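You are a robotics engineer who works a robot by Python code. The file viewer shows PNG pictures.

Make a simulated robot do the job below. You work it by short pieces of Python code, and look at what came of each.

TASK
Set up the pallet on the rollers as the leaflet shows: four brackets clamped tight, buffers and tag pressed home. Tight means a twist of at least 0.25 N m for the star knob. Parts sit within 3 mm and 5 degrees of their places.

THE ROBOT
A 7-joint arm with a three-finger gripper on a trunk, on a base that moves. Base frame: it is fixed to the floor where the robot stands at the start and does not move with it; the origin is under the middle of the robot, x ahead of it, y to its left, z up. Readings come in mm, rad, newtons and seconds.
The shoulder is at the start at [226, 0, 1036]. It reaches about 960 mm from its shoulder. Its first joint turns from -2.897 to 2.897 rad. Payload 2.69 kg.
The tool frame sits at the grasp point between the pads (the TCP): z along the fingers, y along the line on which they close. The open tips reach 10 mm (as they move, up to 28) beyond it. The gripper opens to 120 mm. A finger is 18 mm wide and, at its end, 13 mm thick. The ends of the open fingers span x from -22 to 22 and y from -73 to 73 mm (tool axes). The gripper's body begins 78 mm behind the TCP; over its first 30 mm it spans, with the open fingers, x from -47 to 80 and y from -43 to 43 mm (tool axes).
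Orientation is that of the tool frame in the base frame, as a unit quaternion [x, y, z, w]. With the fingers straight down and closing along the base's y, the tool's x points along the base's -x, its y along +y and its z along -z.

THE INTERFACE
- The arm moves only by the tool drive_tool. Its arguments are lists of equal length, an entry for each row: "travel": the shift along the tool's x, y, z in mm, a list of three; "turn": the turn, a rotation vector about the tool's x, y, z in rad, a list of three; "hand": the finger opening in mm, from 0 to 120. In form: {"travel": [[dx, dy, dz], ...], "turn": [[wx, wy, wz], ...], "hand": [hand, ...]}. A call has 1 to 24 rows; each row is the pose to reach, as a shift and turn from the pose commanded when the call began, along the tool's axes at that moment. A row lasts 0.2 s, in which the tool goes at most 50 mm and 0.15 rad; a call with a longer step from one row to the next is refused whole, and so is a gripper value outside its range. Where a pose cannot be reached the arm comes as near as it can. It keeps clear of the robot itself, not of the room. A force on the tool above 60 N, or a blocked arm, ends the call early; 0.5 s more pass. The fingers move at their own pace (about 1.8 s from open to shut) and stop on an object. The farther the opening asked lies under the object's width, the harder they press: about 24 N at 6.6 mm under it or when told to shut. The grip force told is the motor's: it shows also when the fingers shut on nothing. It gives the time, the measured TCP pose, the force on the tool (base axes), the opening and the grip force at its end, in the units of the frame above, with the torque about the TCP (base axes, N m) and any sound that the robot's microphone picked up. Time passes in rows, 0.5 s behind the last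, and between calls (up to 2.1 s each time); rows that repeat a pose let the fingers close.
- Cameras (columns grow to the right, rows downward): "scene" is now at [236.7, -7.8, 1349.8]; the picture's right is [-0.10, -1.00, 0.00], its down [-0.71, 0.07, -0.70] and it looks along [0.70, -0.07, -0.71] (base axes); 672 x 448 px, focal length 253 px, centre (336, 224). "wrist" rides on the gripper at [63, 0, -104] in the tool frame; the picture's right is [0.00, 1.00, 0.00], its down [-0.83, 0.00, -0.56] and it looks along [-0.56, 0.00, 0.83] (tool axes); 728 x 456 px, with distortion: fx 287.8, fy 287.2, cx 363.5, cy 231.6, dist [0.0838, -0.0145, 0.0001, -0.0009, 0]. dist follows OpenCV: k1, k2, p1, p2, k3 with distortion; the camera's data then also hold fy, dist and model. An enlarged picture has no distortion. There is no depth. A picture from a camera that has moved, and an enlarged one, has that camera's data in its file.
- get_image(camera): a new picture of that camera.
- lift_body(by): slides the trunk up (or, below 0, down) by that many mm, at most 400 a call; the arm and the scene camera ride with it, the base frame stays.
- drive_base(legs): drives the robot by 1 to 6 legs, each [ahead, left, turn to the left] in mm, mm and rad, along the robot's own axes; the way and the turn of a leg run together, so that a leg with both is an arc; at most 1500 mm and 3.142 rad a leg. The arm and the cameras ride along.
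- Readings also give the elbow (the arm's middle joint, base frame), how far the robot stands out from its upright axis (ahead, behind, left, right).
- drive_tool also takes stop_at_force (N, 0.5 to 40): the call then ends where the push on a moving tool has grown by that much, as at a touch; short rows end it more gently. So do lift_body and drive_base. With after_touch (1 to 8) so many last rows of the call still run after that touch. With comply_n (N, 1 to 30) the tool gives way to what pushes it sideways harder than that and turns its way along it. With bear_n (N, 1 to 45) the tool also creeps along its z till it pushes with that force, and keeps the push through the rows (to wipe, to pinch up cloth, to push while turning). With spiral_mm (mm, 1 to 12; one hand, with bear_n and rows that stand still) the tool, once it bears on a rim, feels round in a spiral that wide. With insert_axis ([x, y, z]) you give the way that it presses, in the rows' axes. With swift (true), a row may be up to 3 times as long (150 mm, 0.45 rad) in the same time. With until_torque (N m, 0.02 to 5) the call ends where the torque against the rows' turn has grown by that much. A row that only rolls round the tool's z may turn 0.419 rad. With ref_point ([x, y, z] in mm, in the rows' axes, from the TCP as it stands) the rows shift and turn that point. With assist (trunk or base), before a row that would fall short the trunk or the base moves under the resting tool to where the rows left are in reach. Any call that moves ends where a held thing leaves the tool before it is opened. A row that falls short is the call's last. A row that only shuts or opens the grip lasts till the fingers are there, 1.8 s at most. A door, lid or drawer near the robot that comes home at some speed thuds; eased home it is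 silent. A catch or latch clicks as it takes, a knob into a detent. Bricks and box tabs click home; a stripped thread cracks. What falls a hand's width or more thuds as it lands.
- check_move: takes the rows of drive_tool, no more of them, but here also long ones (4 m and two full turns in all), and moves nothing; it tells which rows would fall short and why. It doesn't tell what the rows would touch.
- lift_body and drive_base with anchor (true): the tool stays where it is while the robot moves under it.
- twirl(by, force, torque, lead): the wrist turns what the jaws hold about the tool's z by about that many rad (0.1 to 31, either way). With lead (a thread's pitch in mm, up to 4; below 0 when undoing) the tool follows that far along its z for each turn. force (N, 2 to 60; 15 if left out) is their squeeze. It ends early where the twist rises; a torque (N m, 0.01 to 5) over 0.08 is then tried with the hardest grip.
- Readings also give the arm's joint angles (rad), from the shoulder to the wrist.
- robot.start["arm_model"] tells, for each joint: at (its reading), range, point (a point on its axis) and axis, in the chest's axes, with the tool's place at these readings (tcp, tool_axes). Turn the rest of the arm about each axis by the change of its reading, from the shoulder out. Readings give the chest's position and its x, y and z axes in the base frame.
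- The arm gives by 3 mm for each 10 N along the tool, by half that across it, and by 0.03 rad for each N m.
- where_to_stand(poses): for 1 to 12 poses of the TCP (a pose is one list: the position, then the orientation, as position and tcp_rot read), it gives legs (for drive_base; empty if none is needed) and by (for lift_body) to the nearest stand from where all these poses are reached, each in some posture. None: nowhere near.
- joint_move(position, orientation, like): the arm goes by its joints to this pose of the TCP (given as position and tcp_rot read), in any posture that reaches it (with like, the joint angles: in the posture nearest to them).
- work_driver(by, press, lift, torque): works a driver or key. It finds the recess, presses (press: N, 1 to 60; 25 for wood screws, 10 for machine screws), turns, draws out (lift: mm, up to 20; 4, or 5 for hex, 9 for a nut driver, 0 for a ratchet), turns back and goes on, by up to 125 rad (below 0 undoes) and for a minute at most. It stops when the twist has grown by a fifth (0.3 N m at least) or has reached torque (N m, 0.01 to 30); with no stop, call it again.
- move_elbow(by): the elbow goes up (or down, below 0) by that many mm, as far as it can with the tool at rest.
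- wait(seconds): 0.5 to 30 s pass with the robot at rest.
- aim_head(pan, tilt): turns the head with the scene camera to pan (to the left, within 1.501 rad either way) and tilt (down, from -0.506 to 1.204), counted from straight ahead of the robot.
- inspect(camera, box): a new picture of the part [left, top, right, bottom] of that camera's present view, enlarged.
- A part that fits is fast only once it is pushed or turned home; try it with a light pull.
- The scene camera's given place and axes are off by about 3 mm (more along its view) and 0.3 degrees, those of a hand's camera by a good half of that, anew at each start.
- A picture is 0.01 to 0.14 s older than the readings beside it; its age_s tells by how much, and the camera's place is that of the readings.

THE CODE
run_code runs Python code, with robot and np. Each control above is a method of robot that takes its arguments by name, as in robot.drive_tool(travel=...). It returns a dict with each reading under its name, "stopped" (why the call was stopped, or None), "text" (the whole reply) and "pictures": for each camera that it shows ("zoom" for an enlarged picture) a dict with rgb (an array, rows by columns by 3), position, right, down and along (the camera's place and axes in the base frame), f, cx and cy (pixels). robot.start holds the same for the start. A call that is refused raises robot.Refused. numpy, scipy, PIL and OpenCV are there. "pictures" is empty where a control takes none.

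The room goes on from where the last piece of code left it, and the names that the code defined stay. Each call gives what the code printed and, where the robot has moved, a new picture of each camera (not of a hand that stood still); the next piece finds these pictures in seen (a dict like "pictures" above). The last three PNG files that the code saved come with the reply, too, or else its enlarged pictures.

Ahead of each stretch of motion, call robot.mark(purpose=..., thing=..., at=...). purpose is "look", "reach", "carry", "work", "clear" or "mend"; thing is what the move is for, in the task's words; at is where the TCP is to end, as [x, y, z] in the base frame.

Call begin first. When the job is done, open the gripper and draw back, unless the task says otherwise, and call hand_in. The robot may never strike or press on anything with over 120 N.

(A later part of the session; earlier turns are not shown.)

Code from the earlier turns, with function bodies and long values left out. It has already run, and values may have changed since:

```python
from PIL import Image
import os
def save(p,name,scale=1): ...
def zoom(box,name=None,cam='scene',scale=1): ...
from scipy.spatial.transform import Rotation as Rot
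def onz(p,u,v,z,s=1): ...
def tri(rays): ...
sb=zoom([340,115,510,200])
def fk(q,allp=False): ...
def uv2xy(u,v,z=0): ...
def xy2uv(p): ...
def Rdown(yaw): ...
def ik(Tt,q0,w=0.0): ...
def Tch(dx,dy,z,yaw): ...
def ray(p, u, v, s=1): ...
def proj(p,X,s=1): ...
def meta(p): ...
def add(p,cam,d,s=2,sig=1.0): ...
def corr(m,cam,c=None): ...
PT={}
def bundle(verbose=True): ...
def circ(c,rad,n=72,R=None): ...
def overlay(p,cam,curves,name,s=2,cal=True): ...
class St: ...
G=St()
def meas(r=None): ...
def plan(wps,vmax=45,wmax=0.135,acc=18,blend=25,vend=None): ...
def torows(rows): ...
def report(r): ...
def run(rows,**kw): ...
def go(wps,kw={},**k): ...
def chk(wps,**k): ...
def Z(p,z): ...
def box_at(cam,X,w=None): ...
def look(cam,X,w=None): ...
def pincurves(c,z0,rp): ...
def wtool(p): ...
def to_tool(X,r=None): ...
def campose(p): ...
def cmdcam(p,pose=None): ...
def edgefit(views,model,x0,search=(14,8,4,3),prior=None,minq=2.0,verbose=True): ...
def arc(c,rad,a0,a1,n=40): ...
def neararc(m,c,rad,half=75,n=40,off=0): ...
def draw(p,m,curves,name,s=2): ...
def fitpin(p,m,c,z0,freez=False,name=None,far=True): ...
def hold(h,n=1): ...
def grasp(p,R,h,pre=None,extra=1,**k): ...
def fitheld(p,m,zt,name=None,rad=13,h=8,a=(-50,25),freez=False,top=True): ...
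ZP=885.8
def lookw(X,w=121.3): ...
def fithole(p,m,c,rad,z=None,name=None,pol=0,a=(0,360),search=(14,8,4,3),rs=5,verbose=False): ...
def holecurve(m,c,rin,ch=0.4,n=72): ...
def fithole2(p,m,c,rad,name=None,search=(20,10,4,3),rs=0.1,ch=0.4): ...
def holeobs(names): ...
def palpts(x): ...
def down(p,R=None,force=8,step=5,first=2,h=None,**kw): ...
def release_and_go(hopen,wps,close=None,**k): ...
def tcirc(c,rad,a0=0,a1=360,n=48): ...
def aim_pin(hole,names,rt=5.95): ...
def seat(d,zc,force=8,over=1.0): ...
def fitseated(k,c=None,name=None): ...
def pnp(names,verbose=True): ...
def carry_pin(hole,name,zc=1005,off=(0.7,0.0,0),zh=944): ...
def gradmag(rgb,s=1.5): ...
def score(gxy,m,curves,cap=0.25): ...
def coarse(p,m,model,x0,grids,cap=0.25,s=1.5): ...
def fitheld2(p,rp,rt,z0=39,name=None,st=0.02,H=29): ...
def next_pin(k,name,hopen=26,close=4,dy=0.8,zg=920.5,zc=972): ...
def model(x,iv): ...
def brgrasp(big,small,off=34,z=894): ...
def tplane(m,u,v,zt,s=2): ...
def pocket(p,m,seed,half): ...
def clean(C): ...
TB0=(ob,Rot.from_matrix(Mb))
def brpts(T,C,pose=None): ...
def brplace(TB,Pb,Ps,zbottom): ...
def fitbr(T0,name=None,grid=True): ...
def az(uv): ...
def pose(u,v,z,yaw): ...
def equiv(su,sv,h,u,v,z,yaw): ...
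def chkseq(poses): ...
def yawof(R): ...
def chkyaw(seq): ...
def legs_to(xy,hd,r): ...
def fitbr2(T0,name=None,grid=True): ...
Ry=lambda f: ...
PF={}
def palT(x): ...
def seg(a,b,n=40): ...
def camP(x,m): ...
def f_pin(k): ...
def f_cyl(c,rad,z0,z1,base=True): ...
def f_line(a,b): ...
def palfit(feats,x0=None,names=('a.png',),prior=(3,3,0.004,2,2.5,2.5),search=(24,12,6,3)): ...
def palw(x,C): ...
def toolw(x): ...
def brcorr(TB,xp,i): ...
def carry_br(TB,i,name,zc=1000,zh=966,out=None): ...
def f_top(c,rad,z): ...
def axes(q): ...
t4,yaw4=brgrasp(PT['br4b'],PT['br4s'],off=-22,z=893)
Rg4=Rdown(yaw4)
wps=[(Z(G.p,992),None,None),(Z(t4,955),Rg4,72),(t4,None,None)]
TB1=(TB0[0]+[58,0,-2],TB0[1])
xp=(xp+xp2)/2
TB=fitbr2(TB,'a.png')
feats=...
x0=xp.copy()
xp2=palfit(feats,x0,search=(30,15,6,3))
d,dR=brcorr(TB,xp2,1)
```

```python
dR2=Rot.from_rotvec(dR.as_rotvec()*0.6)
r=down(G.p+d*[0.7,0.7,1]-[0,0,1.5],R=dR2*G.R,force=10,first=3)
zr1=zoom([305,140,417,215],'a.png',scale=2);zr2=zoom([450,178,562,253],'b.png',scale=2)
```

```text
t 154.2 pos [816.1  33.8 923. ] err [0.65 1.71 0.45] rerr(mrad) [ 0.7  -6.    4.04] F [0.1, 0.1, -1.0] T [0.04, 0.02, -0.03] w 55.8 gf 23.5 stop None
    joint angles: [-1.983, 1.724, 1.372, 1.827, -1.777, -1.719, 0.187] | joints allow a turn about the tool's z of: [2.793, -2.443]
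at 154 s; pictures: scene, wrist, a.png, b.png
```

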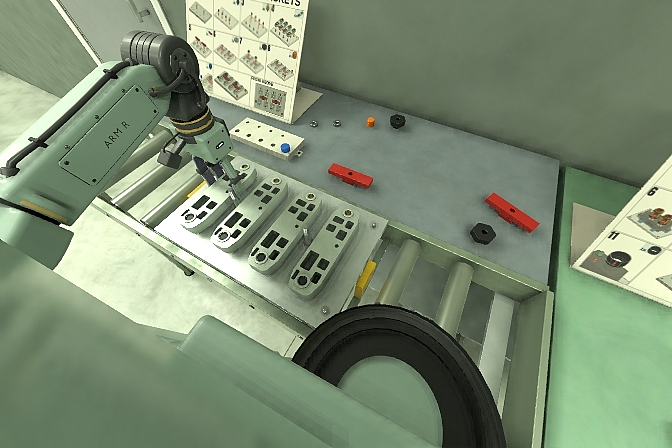

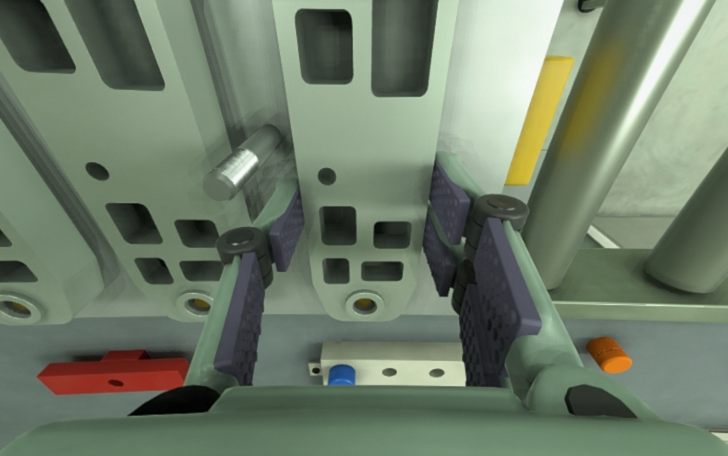

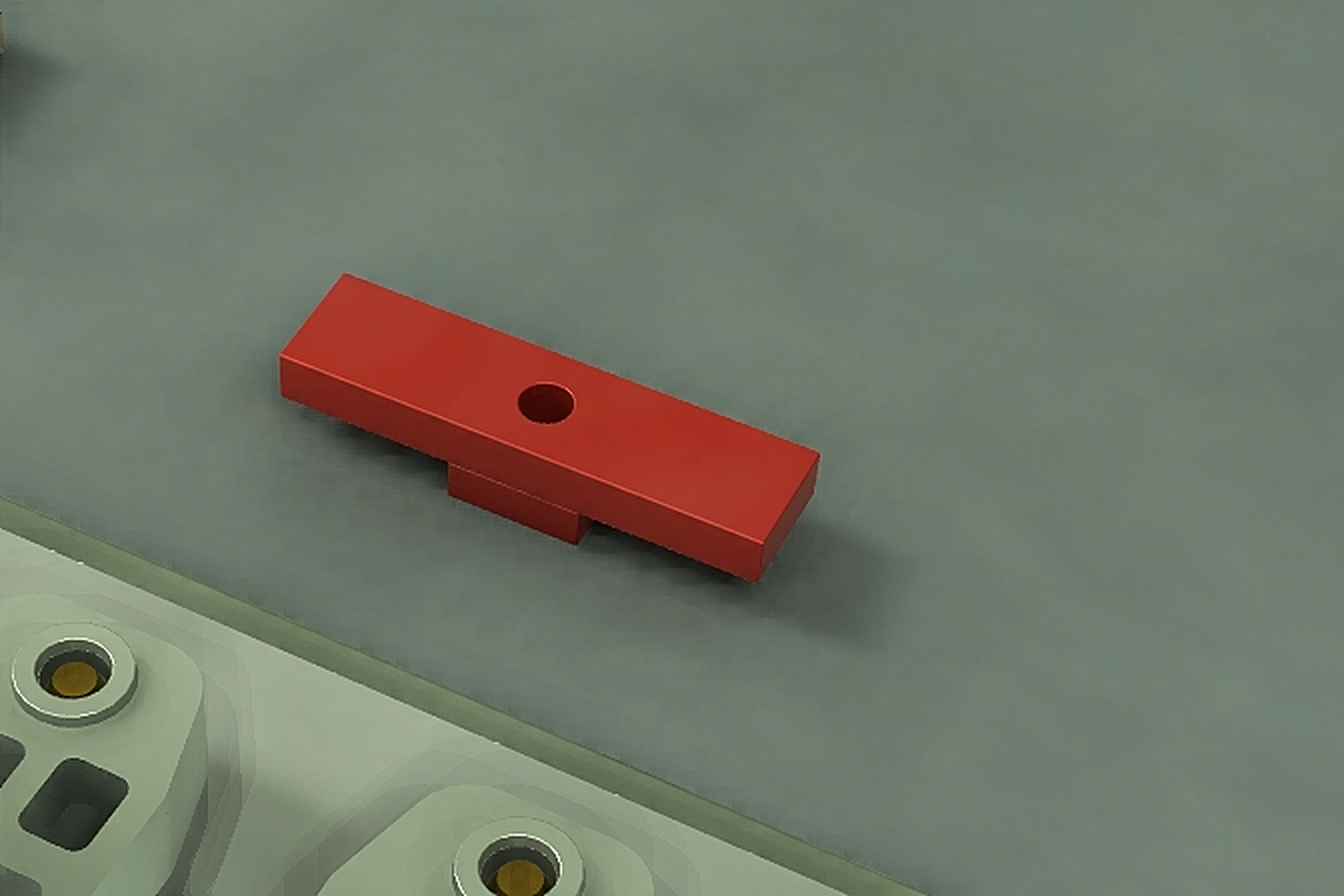

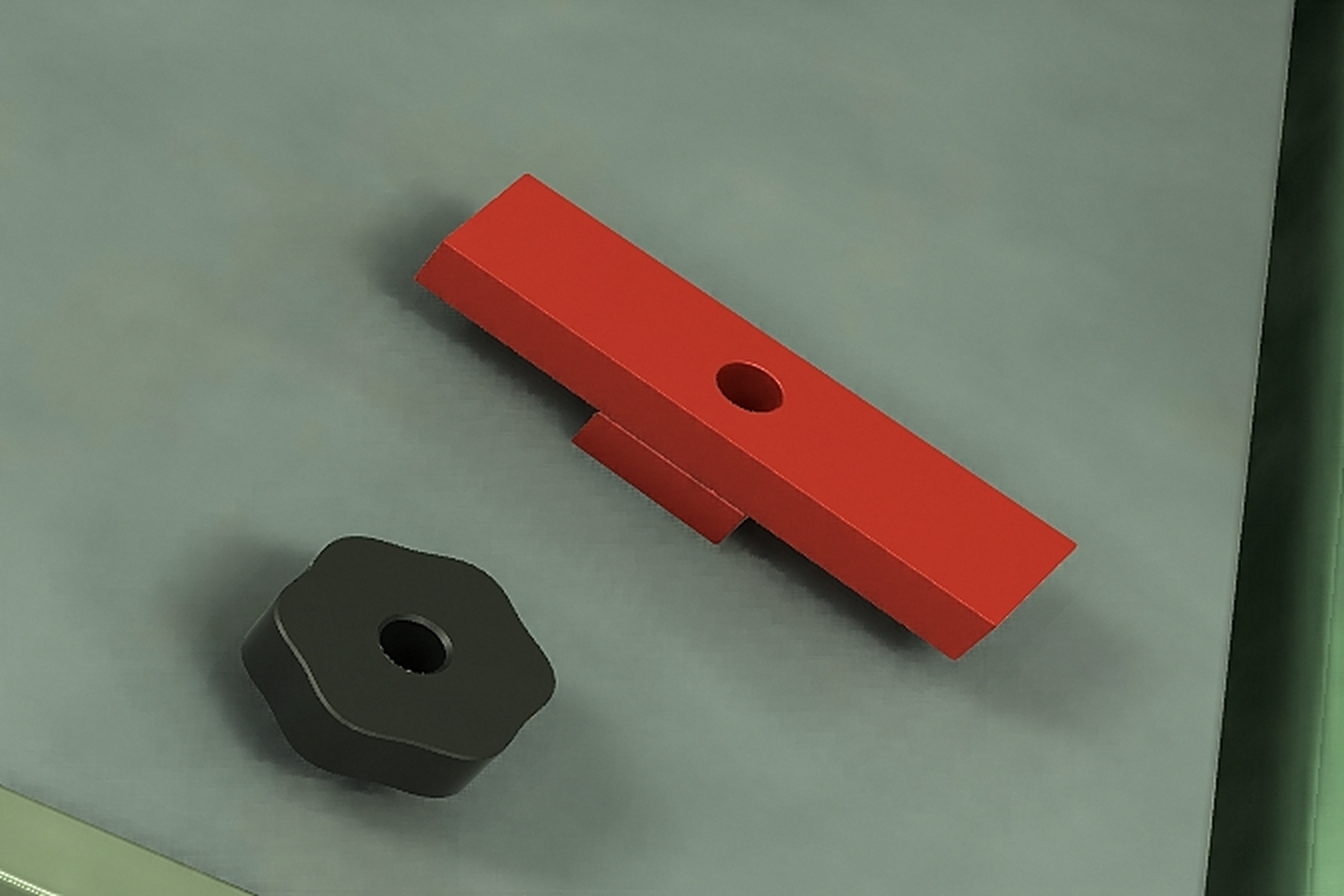

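```python
m1=corr(meta(zr1),'s');m2=corr(meta(zr2),'s');msb=corr(meta(sb),'s')
def vert(m,top,uv):
    o,d=ray(m,*uv,2);t=((top[:2]-o[:2])@d[:2])/(d[:2]@d[:2]);return (o+t*d)[2]
for nm,m,cs,cs0,hole,bot,blk in [('red1',m1,[(281,355),(346,274),(820,454),(764,543)],[(158,515),(161,481),(422,494),(423,528)],(547,403),(281,397),[(450,463),(449,495),(583,513),(578,544)]),('red2',m2,[(446,241),(527,174),(1077,545),(997,626)],[(995,445),(1008,418),(1277,483),(1271,513)],(750,387),(416,279),[(597,412),(572,441),(746,516),(718,544)])]:
    print([tri([ray(m,*a,2),ray(msb,*b,2)])[0] for a,b in zip(cs,cs0)])
    C=np.array([onz(m,*a,886.0,2) for a in cs]);ax=(C[0]+C[1]-C[2]-C[3])/2
    print(nm,C.mean(0),onz(m,*hole,886,2),'L',np.linalg.norm(ax),'W',np.linalg.norm(C[0]-C[1]),np.linalg.norm(C[2]-C[3]),'ang',np.degrees(np.arctan2(ax[1],ax[0])),'bar bottom',vert(m,C[0],bot))
    b0,b1=onz(m,*blk[1],863.7,2),onz(m,*blk[3],863.7,2);print('block',np.linalg.norm(b0-b1),vert(m,b0,blk[0]),(b0+b1)/2-Z(C[0]+C[3],863.7*2)/2)
    PT[nm]=C.mean(0);PT[nm+'a']=np.arctan2(ax[1],ax[0])
    print(fithole(zr1 if nm=='red1' else zr2,m,PT[nm],6,886,pol=-1))
```

```text
[array([ 952.11, -157.16,  885.08]), array([ 979.2 , -162.84,  884.57]), array([ 955.38, -270.05,  886.59]), array([ 929.89, -264.27,  886.08])]
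red1 [ 954.04 -213.59  886.  ] [ 954.26 -213.43  886.  ] L 108.97595928081883 W 27.40813108634881 27.268872147617174 ang 78.56197895340367 bar bottom 874.0203466979003
block 29.813021281515507 873.2004452741967 [0.99 0.16 0.  ]
[ 953.98 -213.24    5.59]
[array([ 971.3 , -529.93,  885.15]), array([ 992.02, -545.05,  885.95]), array([ 930.66, -635.45,  885.  ]), array([ 907.71, -619.3 ,  885.66])]
red2 [ 950.42 -581.83  886.  ] [ 950.66 -581.82  886.  ] L 109.33432180451464 W 26.912289839291223 27.357698563908205 ang 54.98905492225752 bar bottom 874.4983561919091
block 30.12850899218936 872.8245217069004 [ 0.91 -0.45  0.  ]
[ 950.41 -581.7     5.63]
at 154 s; pictures: none, as the robot has not moved
```

```python
tr=Z(PT['red1']+[-0.2,0,0],903);Rr=Rdown(PT['red1a'])
wps=[(Z(G.p,992),None,None),(Z(tr,975),Rr,48),(tr,None,None)]
chk(wps)
robot.mark(purpose='reach',thing='first clamp bar',at=list(tr))
r=release_and_go(68,wps,close=15,blend=28,acc=16,vend=6,vmax=46,wmax=0.148)
```

```text
every row is in reach
t 159.9 pos [ 953.3 -212.9  901.4] err [-0.54  0.69 -1.6 ] rerr(mrad) [-2.11 -6.89  4.23] F [0.1, -0.1, -0.4] T [-0.01, -0.01, 0.0] w 28.0 gf 24.2 stop None
    mean force: [0.03, -0.28, 0.01] | joint angles: [-1.445, 1.869, 1.504, 1.941, -1.869, -1.518, -2.026] | joints allow a turn about the tool's z of: [5.061, -0.873]
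at 160 s; pictures: scene, wrist
```

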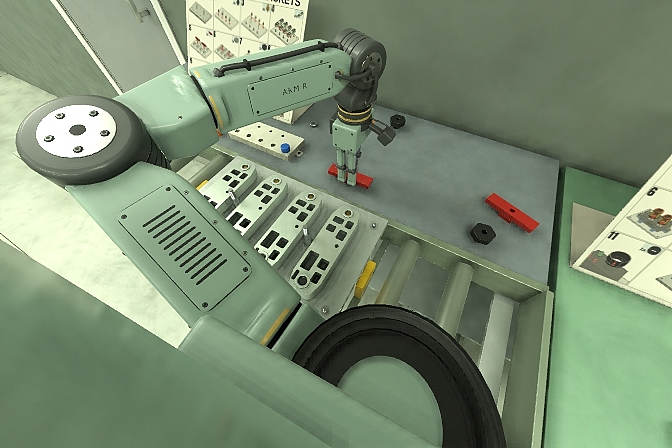

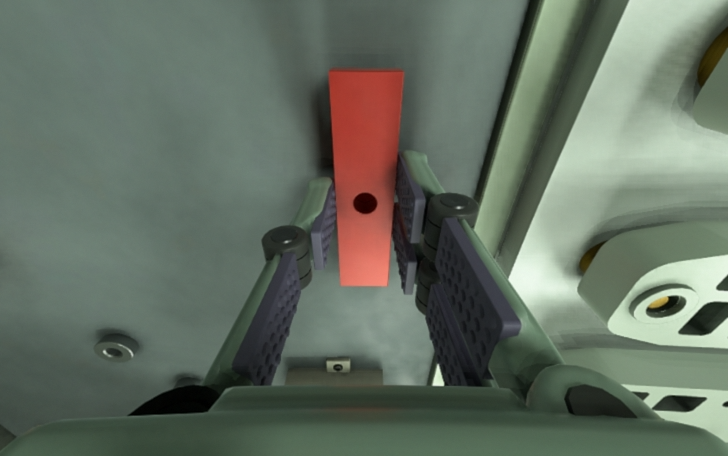

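```python
def fitbar(name=None,z0=16):
    p1=zoom([300,55,430,137],cam='wrist');p2=zoom([303,165,424,241],cam='wrist');p3=zoom([303,240,424,316],cam='wrist')
    views=[(p['rgb'],cmdcam(p)) for p in (p1,p2,p3)]
    def T(x): return (np.array(x[:3]),Rot.from_rotvec(np.array(x[3:6])/1000))
    def model(x,iv):
        L,Wd=55,14
        Cs=[[seg([L,-11,0],[L,11,0],25),seg([L-3,Wd,0],[35,Wd,0],20),seg([L-3,-Wd,0],[35,-Wd,0],20)],[circ([0,0,0],x[6],50)],[seg([-L,-11,0],[-L,11,0],25),seg([-L+3,Wd,0],[-33,Wd,0],20),seg([-L+3,-Wd,0],[-33,-Wd,0],20)]][iv]
        return [(brpts(T(x),C),0) for C in Cs]
    x0=coarse(p2,views[1][1],lambda x,iv:model(x,1),[0,0.3,z0,0,0,0,5.7],[np.arange(-4,4.1,0.3),np.arange(-1,1.1,0.3)],cap=1.0,s=2)
    x=edgefit(views,model,x0,search=(24,12,6,3),minq=3,prior=[9,9,9,10,50,50,1])
    if name:
        ims=[]
        for iv,p in enumerate((p1,p2,p3)):
            draw(p,views[iv][1],model(x,iv),'t.png',1);ims.append(np.array(Image.open('t.png').resize((485,302))))
        os.remove('t.png');Image.fromarray(np.hstack(ims)).save(name)
    return T(x)
TR=fitbar('a.png')
xp=(xp+xp2)/2
def carry_to(k,TR,zbot_tool,name,zend,yaw,zc=1003,gap=8):
    R=Rdown(yaw);S=palw(xp,PF[k]);p=Z(S-R.apply([TR[0][0],TR[0][1],0]),ZP+60+gap+zbot_tool);zc=max(zc,p[2]+8)
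    wps=[(Z(G.p,zc-15),None,None),(Z(p,zc),R,None),(p,None,None)]
    rows=plan(wps,blend=35,acc=12,vmax=45,wmax=0.14,vend=6)
    t=robot.check_move(**torows(rows))['text'];print(len(rows),t);assert t.startswith('every')
    robot.mark(purpose='carry',thing=name,at=list(Z(p,zend)))
    return run(rows)
r=carry_to('S1',TR,TR[0][2]+22,'first clamp bar',ZP+42+TR[0][2],xp[2]+np.pi/2)
```

```text
fit n 173 med 0.31 x [-1.14  0.03 17.92  1.58  1.11  3.46  5.9 ]
12 every row is in reach
t 162.7 pos [782.3  -7.6 991.1] err [ 0.84  0.41 -2.62] rerr(mrad) [-1.87 -4.06  3.17] F [0.5, -0.3, -1.9] T [-0.01, -0.01, -0.03] w 28.0 gf 23.9 stop None
    joint angles: [-2.068, 1.81, 1.223, 1.934, -1.929, -1.792, -1.457] | joints allow a turn about the tool's z of: [4.538, -0.524]
at 163 s; pictures: scene, wrist, a.png
```

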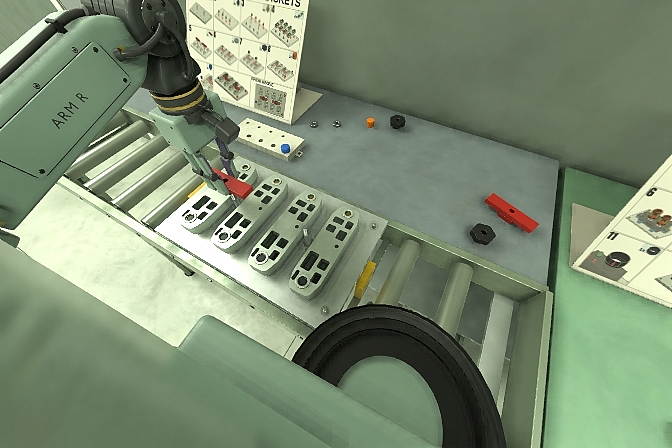

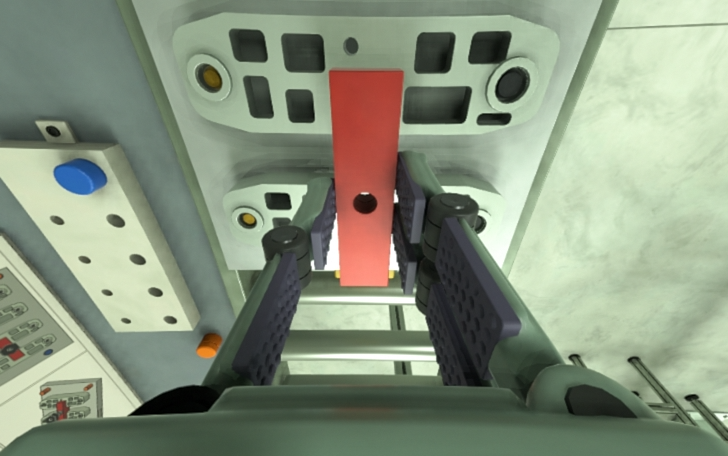

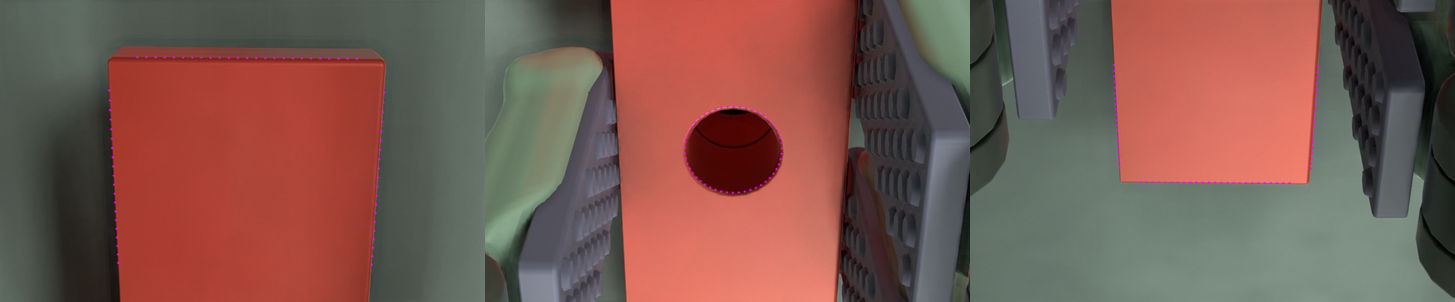

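```python
TR=fitbar(z0=17.5)
feats=[f_line([130,20,0],[130,80,0]),f_line([130,140,0],[130,205,0]),f_line([-130,20,0],[-130,80,0]),f_line([-130,140,0],[-130,205,0]),f_line([100,210,0],[125,210,0]),f_top(PF['B2'],3.95,29),f_top(PF['F2'],5.95,29),f_top(PF['B1'],3.95,29)]
x0=xp.copy();x0[3]=-1;x0[4:]=[0,-4]
xp2=palfit(feats,x0,search=(30,15,6,3),prior=(3,3,0.006,3,6,6))
pose=toolw(xp2);hb=brpts(TR,np.array([[0,0,22.],[0,0,0]]),pose);S=palw(xp2,PF['S1']);print(hb,S,S-hb[0])
zs=look('scene',S+[0,0,60]);m=corr(meta(zs),'s')
save(zs,'b.png',2)
```

```text
fit n 168 med 0.22 x [-1.18 -0.01 17.97 -0.96 -0.37  3.42  5.87]
fit n 308 med 0.3 x [762.45 -94.29  -0.22  -0.68  -2.58  -1.78]
pallet [762.45 -94.29] -12.611811621840976 dz -0.6771670302092792 tilt [-2.58 -1.78]
[[781.78  -6.96 953.07]
 [781.76  -6.92 975.07]] [782.1   -6.46 885.8 ] [  0.32   0.5  -67.27]
at 163 s; pictures: a.png, b.png
```

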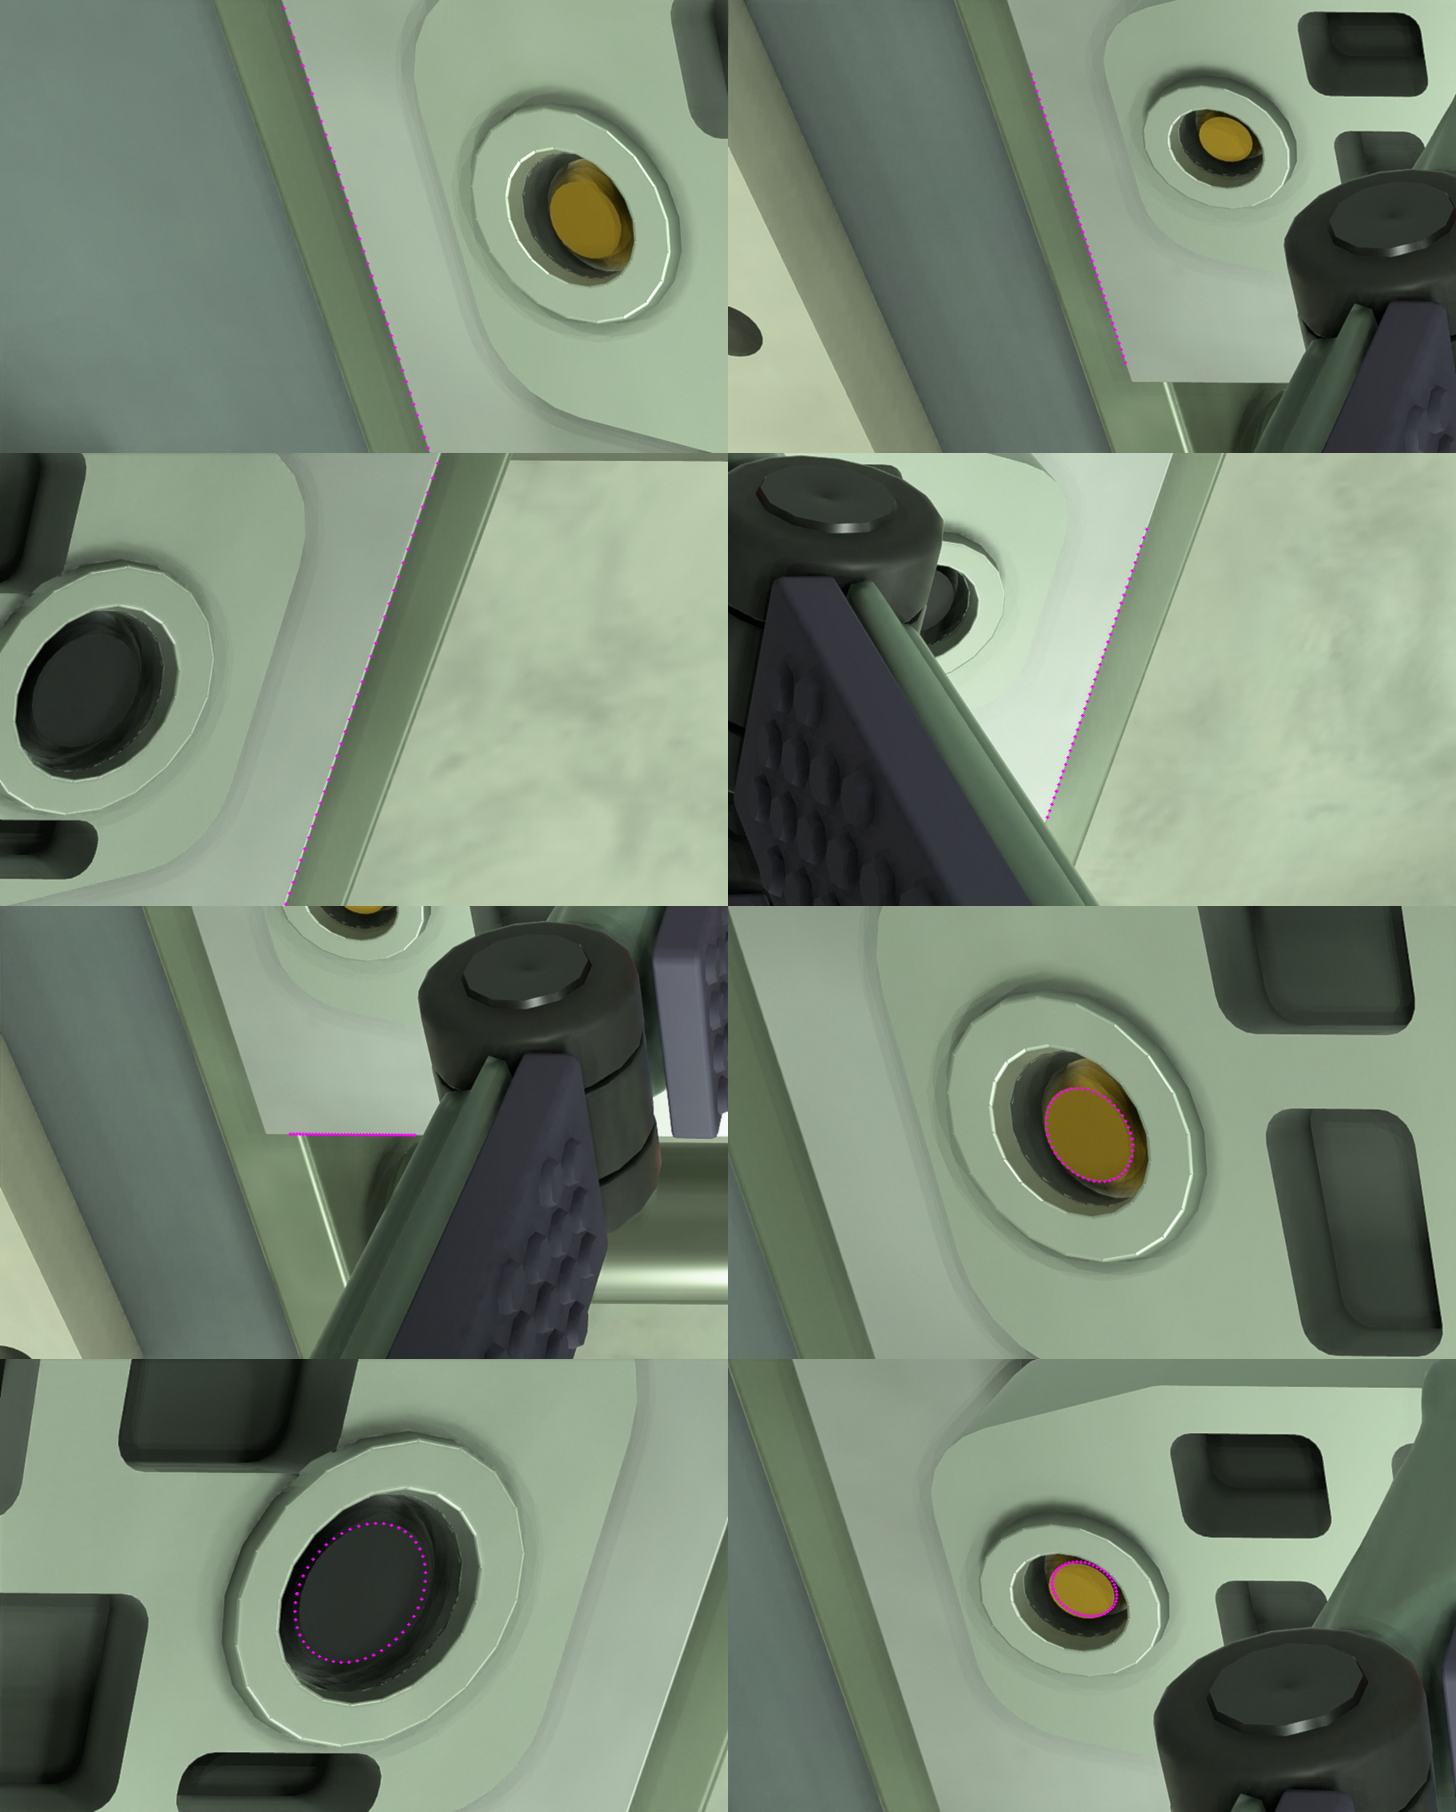

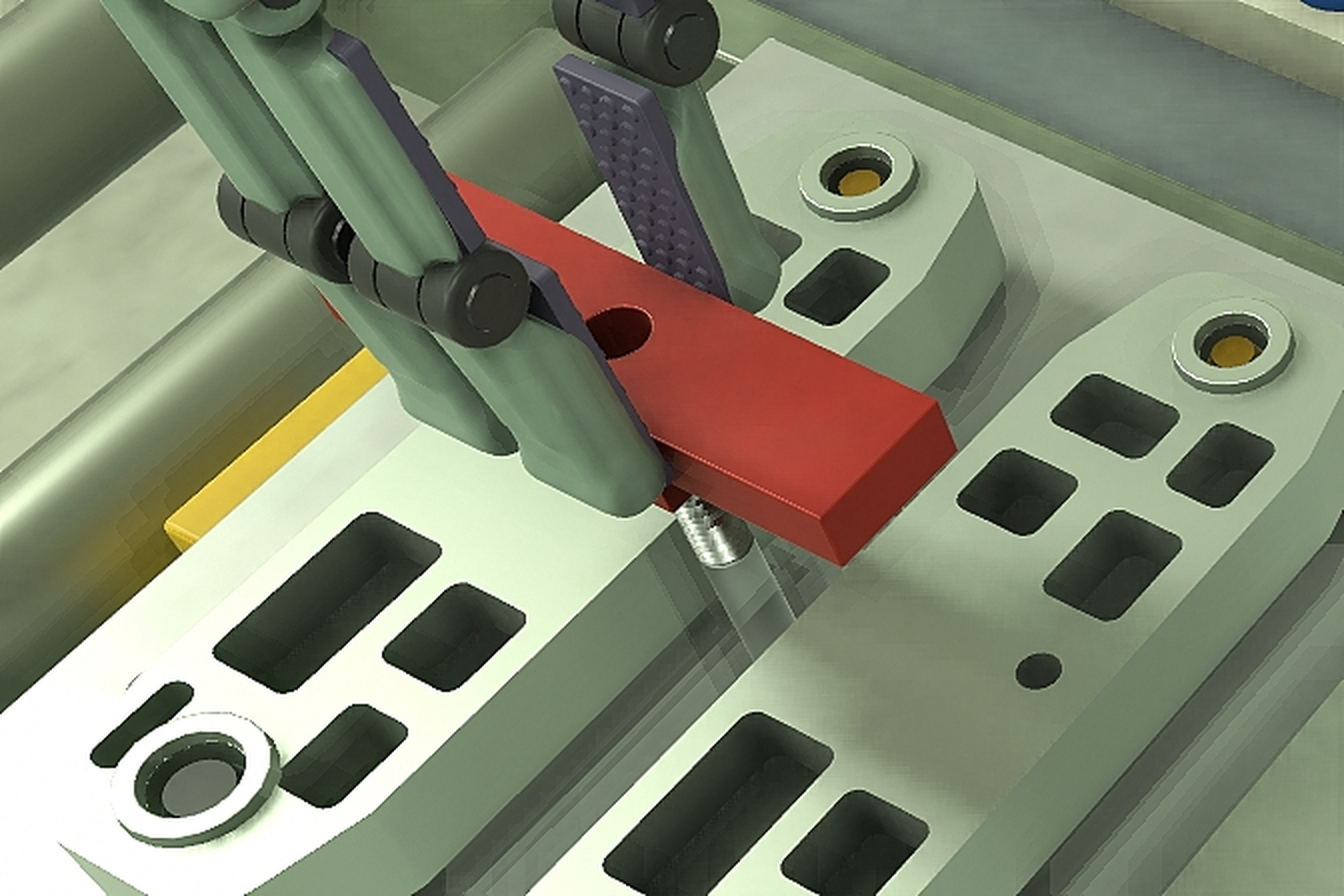

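```python
r=down(G.p+[0.2,0.3,-48.3],force=8)
```

```text
t 165.0 pos [782.2  -7.4 961.7] err [ 0.54  0.31 16.28] rerr(mrad) [-6.24 -5.01  5.99] F [0.0, -0.7, -0.7] T [0.0, 0.02, 0.0] w 28.0 gf 23.8 stop stopped in row 9: the force on the tool changed by as much as was asked; the commanded pose now lies on the row's line, as far along as the tool got
    joint angles: [-2.077, 1.768, 1.274, 1.977, -1.88, -1.752, -1.47] | joints allow a turn about the tool's z of: [4.538, -0.524] | stopped in row 9: the force on the tool changed by as much as was asked; the commanded pose now lies on the row's line, as far along as the tool got
   stopped at z 964.3184726785789
at 165 s; pictures: scene, wrist
```

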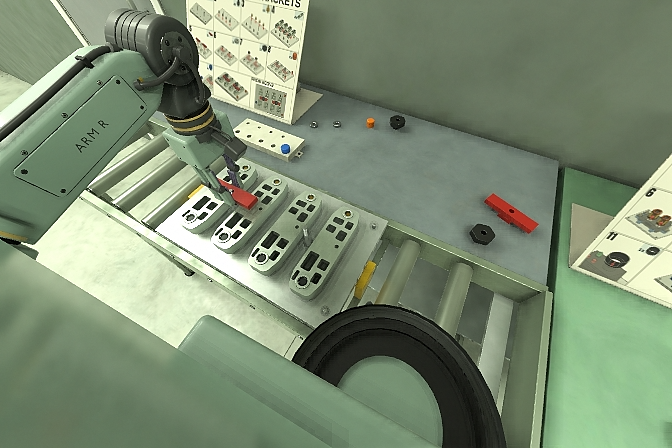

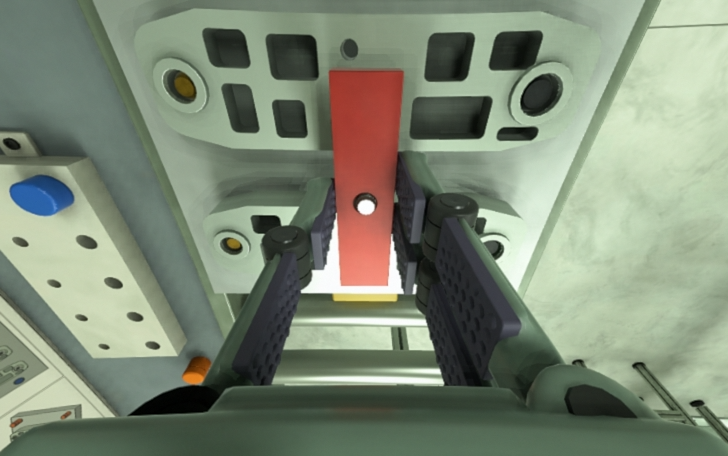

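```python
zs=look('scene',S+[0,0,45],80);save(zs,'b.png',2)
zw=zoom([313,165,415,241],'c.png',cam='wrist',scale=2)
TR2=fitbar(z0=17.5)
feats=[f_line([130,30,0],[130,80,0]),f_line([130,140,0],[130,205,0]),f_line([-130,30,0],[-130,80,0]),f_line([-130,140,0],[-130,205,0]),f_line([100,210,0],[125,210,0]),f_top(PF['B2'],3.95,29),f_top(PF['F2'],5.95,29),f_top(PF['B1'],3.95,29)]
xp3=palfit(feats,xp2,search=(30,15,6,3),prior=(3,3,0.006,3,6,6),names=('t2.png',));os.remove('t2.png')
pose=toolw(xp3);hb=brpts(TR2,np.array([[0,0,22.],[0,0,0]]),pose);S=palw(xp3,PF['S1']);print(hb,S,S-hb[0])
```

```text
fit n 173 med 0.24 x [-1.2  -0.01 18.04  0.02 -3.3   3.65  5.85]
fit n 303 med 0.31 x [762.37 -93.51  -0.22  -1.87  -4.05  -3.22]
pallet [762.37 -93.51] -12.627253949350528 dz -1.8734227508834391 tilt [-4.05 -3.22]
[[782.08  -6.63 922.4 ]
 [781.99  -6.62 944.4 ]] [782.05  -5.69 885.8 ] [ -0.03   0.95 -36.6 ]
at 165 s; pictures: b.png, c.png
```

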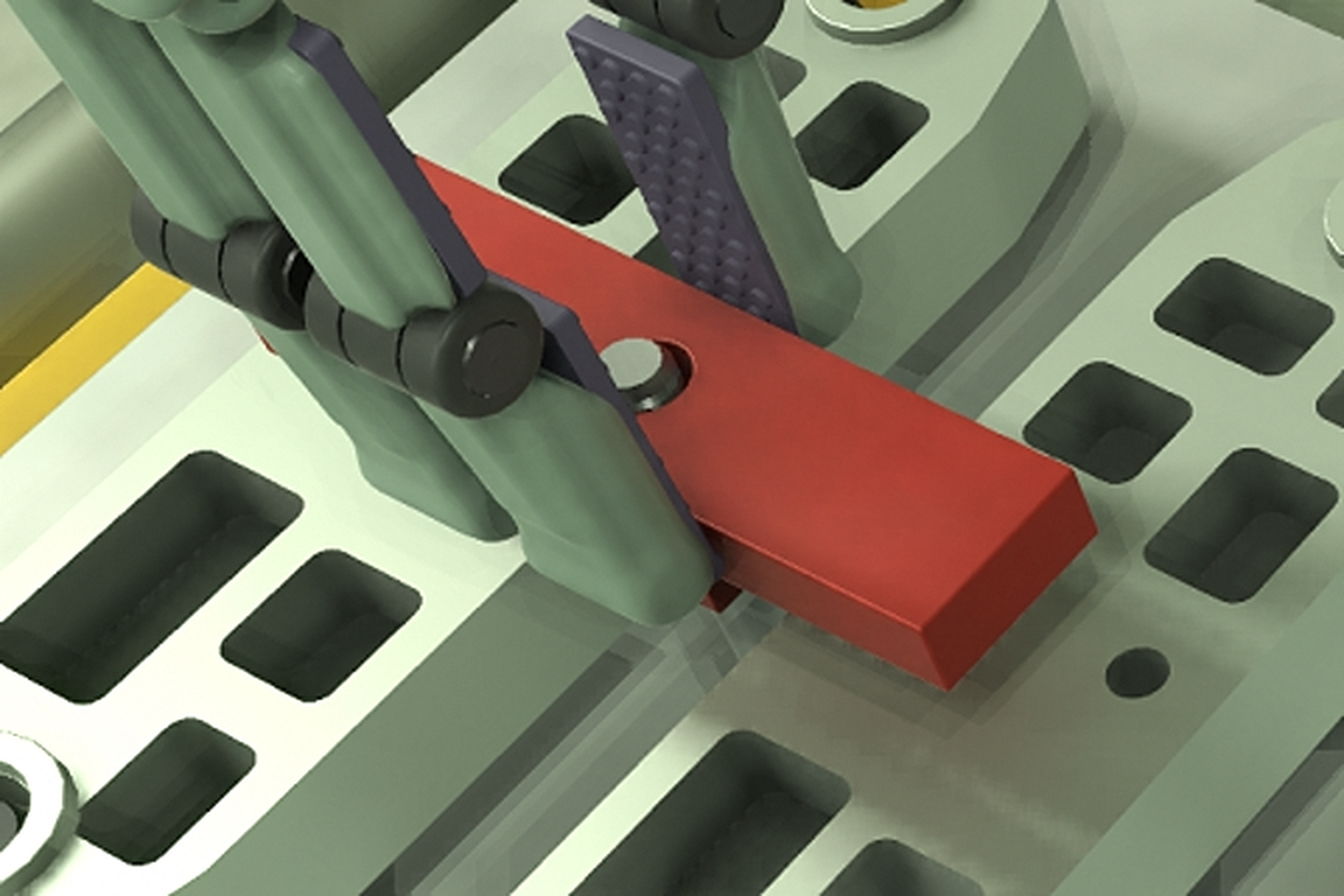

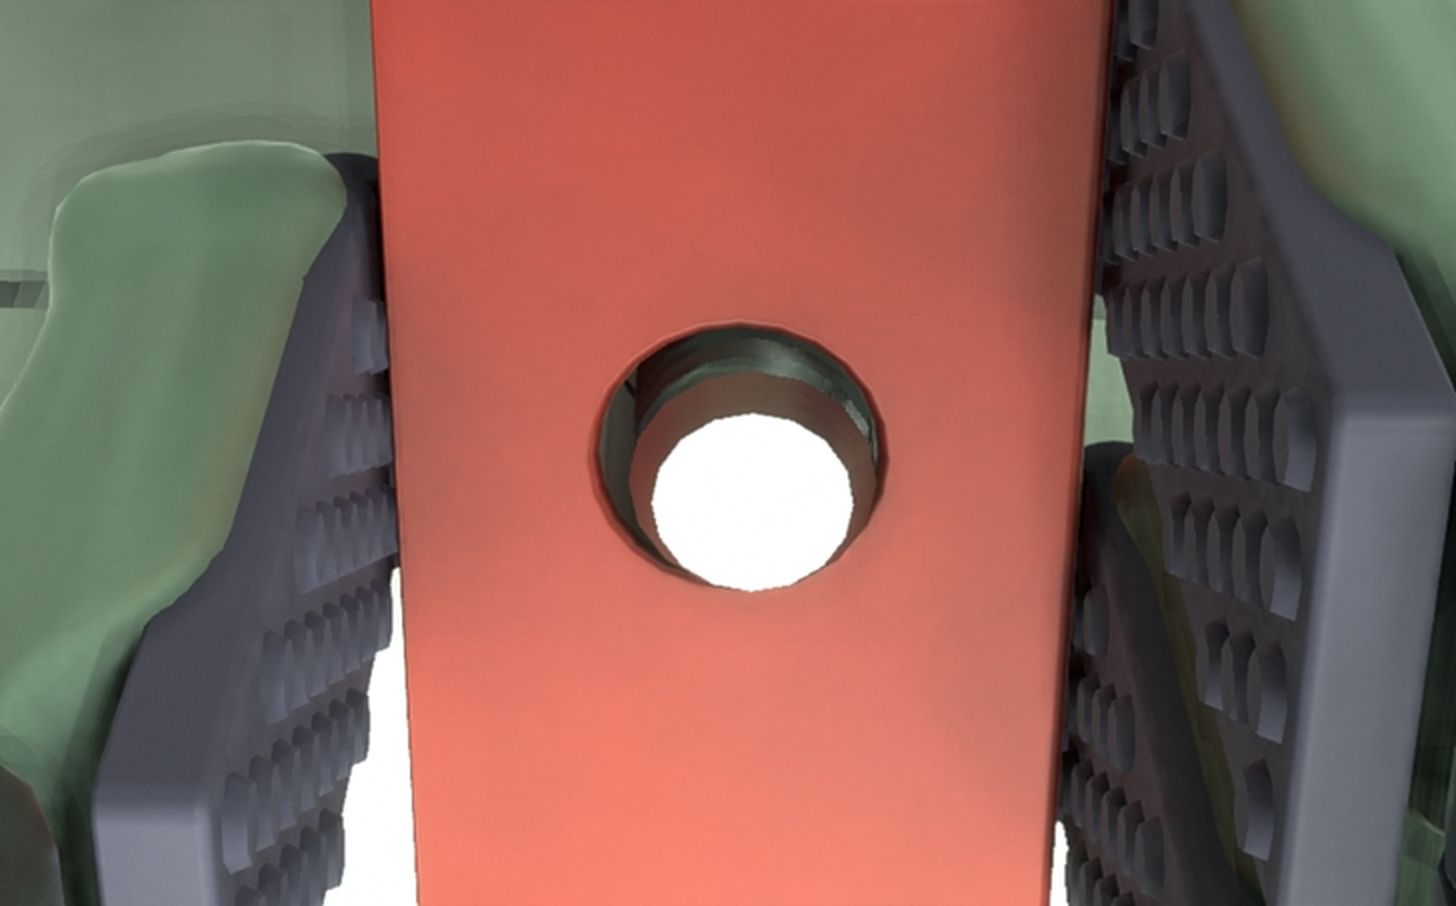

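```python
G.p[2]=961.7
robot.mark(purpose='mend',thing='first clamp bar',at=list(G.p-[0,0,17]))
dd=np.array([-0.25,0.75,0])
rows=[(G.p+dd,G.R,G.h)]+[(G.p+dd-[0,0,z],G.R,G.h) for z in np.linspace(3,17.5,5)]
e0=meas()[0]-G.p;r=run(rows,stop_at_force=8)
if r['stopped']: G.p[2]=meas()[0][2]
```

```text
t 167.3 pos [782.1  -8.3 944.5] err [ 0.69 -1.34  0.3 ] rerr(mrad) [-4.99 -6.57  5.99] F [0.4, 0.2, 0.7] T [0.12, -0.02, 0.0] w 28.0 gf 24.1 stop None
    joint angles: [-2.079, 1.744, 1.3, 1.997, -1.845, -1.735, -1.473] | joints allow a turn about the tool's z of: [4.538, -0.524]
at 167 s; pictures: scene, wrist
```

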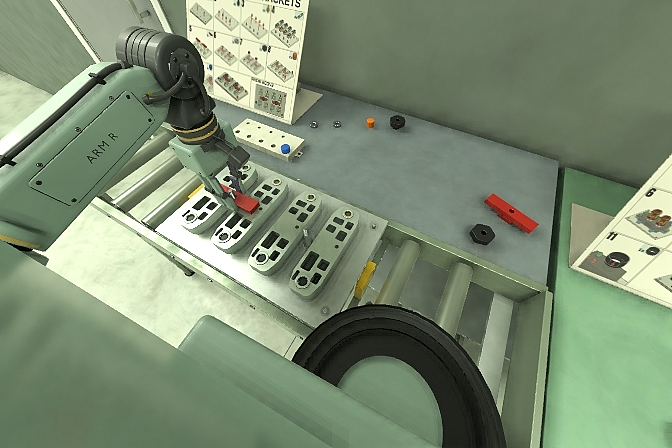

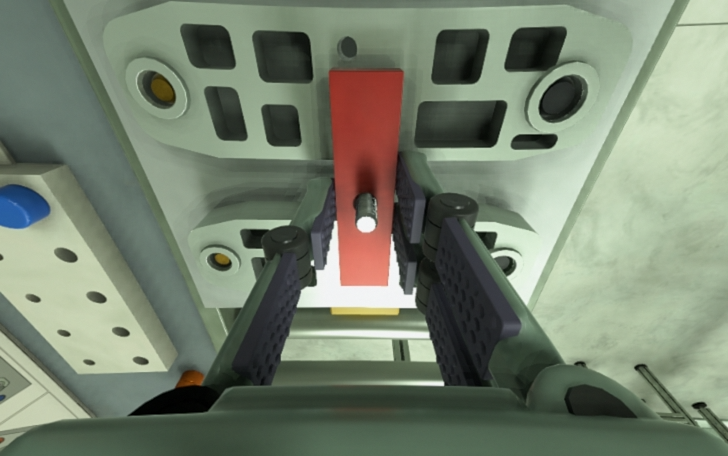

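```python
tr=Z(PT['red2']+[-0.2,0,0],903);Rr=Rdown(PT['red2a'])
wps=[(Z(G.p,995),None,None),(Z(tr,985),Rr,48),(tr,None,None)]
chk(wps)
robot.mark(purpose='reach',thing='second clamp bar',at=list(tr))
r=release_and_go(44,wps,close=15,blend=28,acc=16,vend=6,vmax=48,wmax=0.148)
assert 26<r['width']<29
TR=fitbar('a.png',z0=18)
```

```text
every row is in reach
t 172.8 pos [ 953.2 -582.2  903. ] err [ 2.98 -0.37  0.  ] rerr(mrad) [-3.48 -6.32  5.12] F [-0.3, -0.1, 1.1] T [-0.03, 0.0, 0.0] w 28.0 gf 24.0 stop None
    mean force: [-0.97, -0.22, 0.62] | joint angles: [-0.567, 1.866, 1.548, 1.791, -1.857, -1.525, -2.335] | joints allow a turn about the tool's z of: [5.236, -0.698]
fit n 182 med 0.28 x [-1.45 -0.   18.73 -6.32  3.96  2.47  5.78]
at 173 s; pictures: scene, wrist, a.png
```

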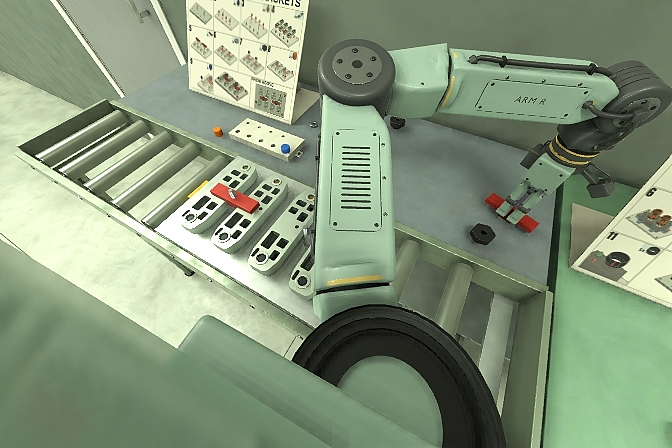

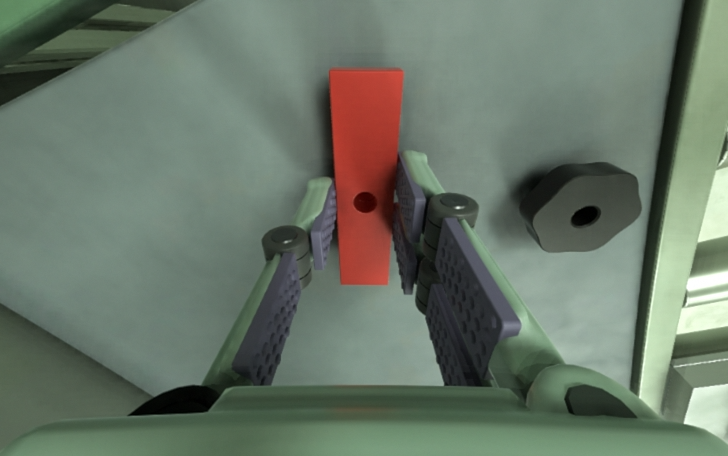

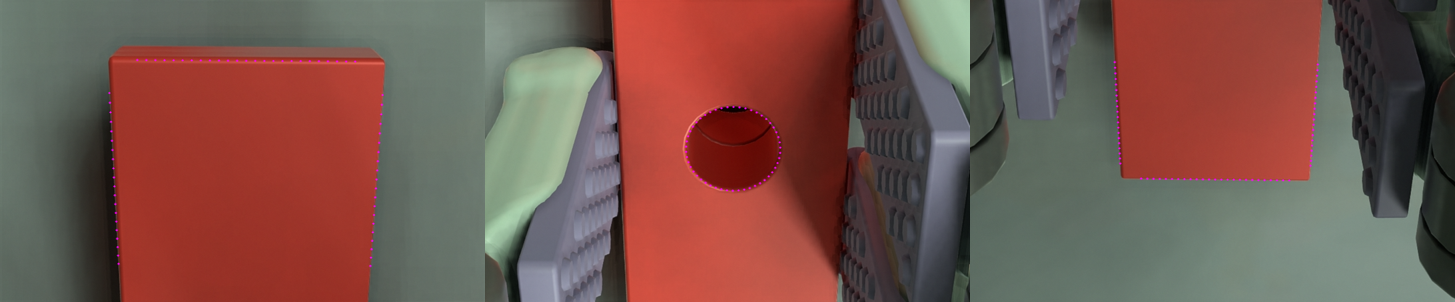

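```python
KV=zoom([500,150,660,265],'c.png',cam='wrist',scale=2);KVpose=(G.p.copy(),G.R)
xp=(xp2+xp3)/2
r=carry_to('S2',TR,TR[0][2]+22,'second clamp bar',ZP+42+TR[0][2],xp[2]+np.pi/2)
TR=fitbar(z0=18.5)
feats=[f_line([130,-150,0],[130,-100,0]),f_line([130,-40,0],[130,30,0]),f_line([-130,-150,0],[-130,-100,0]),f_line([-130,-40,0],[-130,30,0]),f_top(PF['B4'],3.95,29),f_top(PF['F4'],5.95,29),f_top(PF['B3'],3.95,29),f_top(PF['S1'],3.9,60)]
x0=xp.copy();x0[3]=0;x0[4:]=[-2,-4]
xp2=palfit(feats,x0,search=(30,15,6,3),prior=(3,3,0.006,3,6,6))
pose=toolw(xp2);hb=brpts(TR,np.array([[0,0,22.],[0,0,0]]),pose);S=palw(xp2,PF['S2']);print(hb,S,S-hb[0])
```

```text
16 every row is in reach
t 176.5 pos [ 743.5 -183.7  993.6] err [ 1.07 -0.57 -0.93] rerr(mrad) [-0.62 -5.62 -0.75] F [-1.2, -1.0, -0.3] T [-0.01, 0.0, 0.01] w 28.0 gf 23.8 stop None
    joint angles: [-2.061, 1.848, 1.014, 2.377, -2.164, -1.721, -1.944] | joints allow a turn about the tool's z of: [5.061, -0.175]
fit n 180 med 0.28 x [-1.    0.1  17.88 -3.76 10.46  4.03  5.93]
fit n 305 med 0.33 x [763.   -93.58  -0.21   0.74   3.38   0.07]
pallet [763.   -93.58] -12.278813011582935 dz 0.7415498355825667 tilt [3.38 0.07]
[[ 742.42 -182.21  955.4 ]
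 [ 742.55 -182.08  977.4 ]] [ 743.86 -181.52  885.8 ] [  1.44   0.68 -69.6 ]
at 176 s; pictures: scene, wrist, c.png, a.png
```

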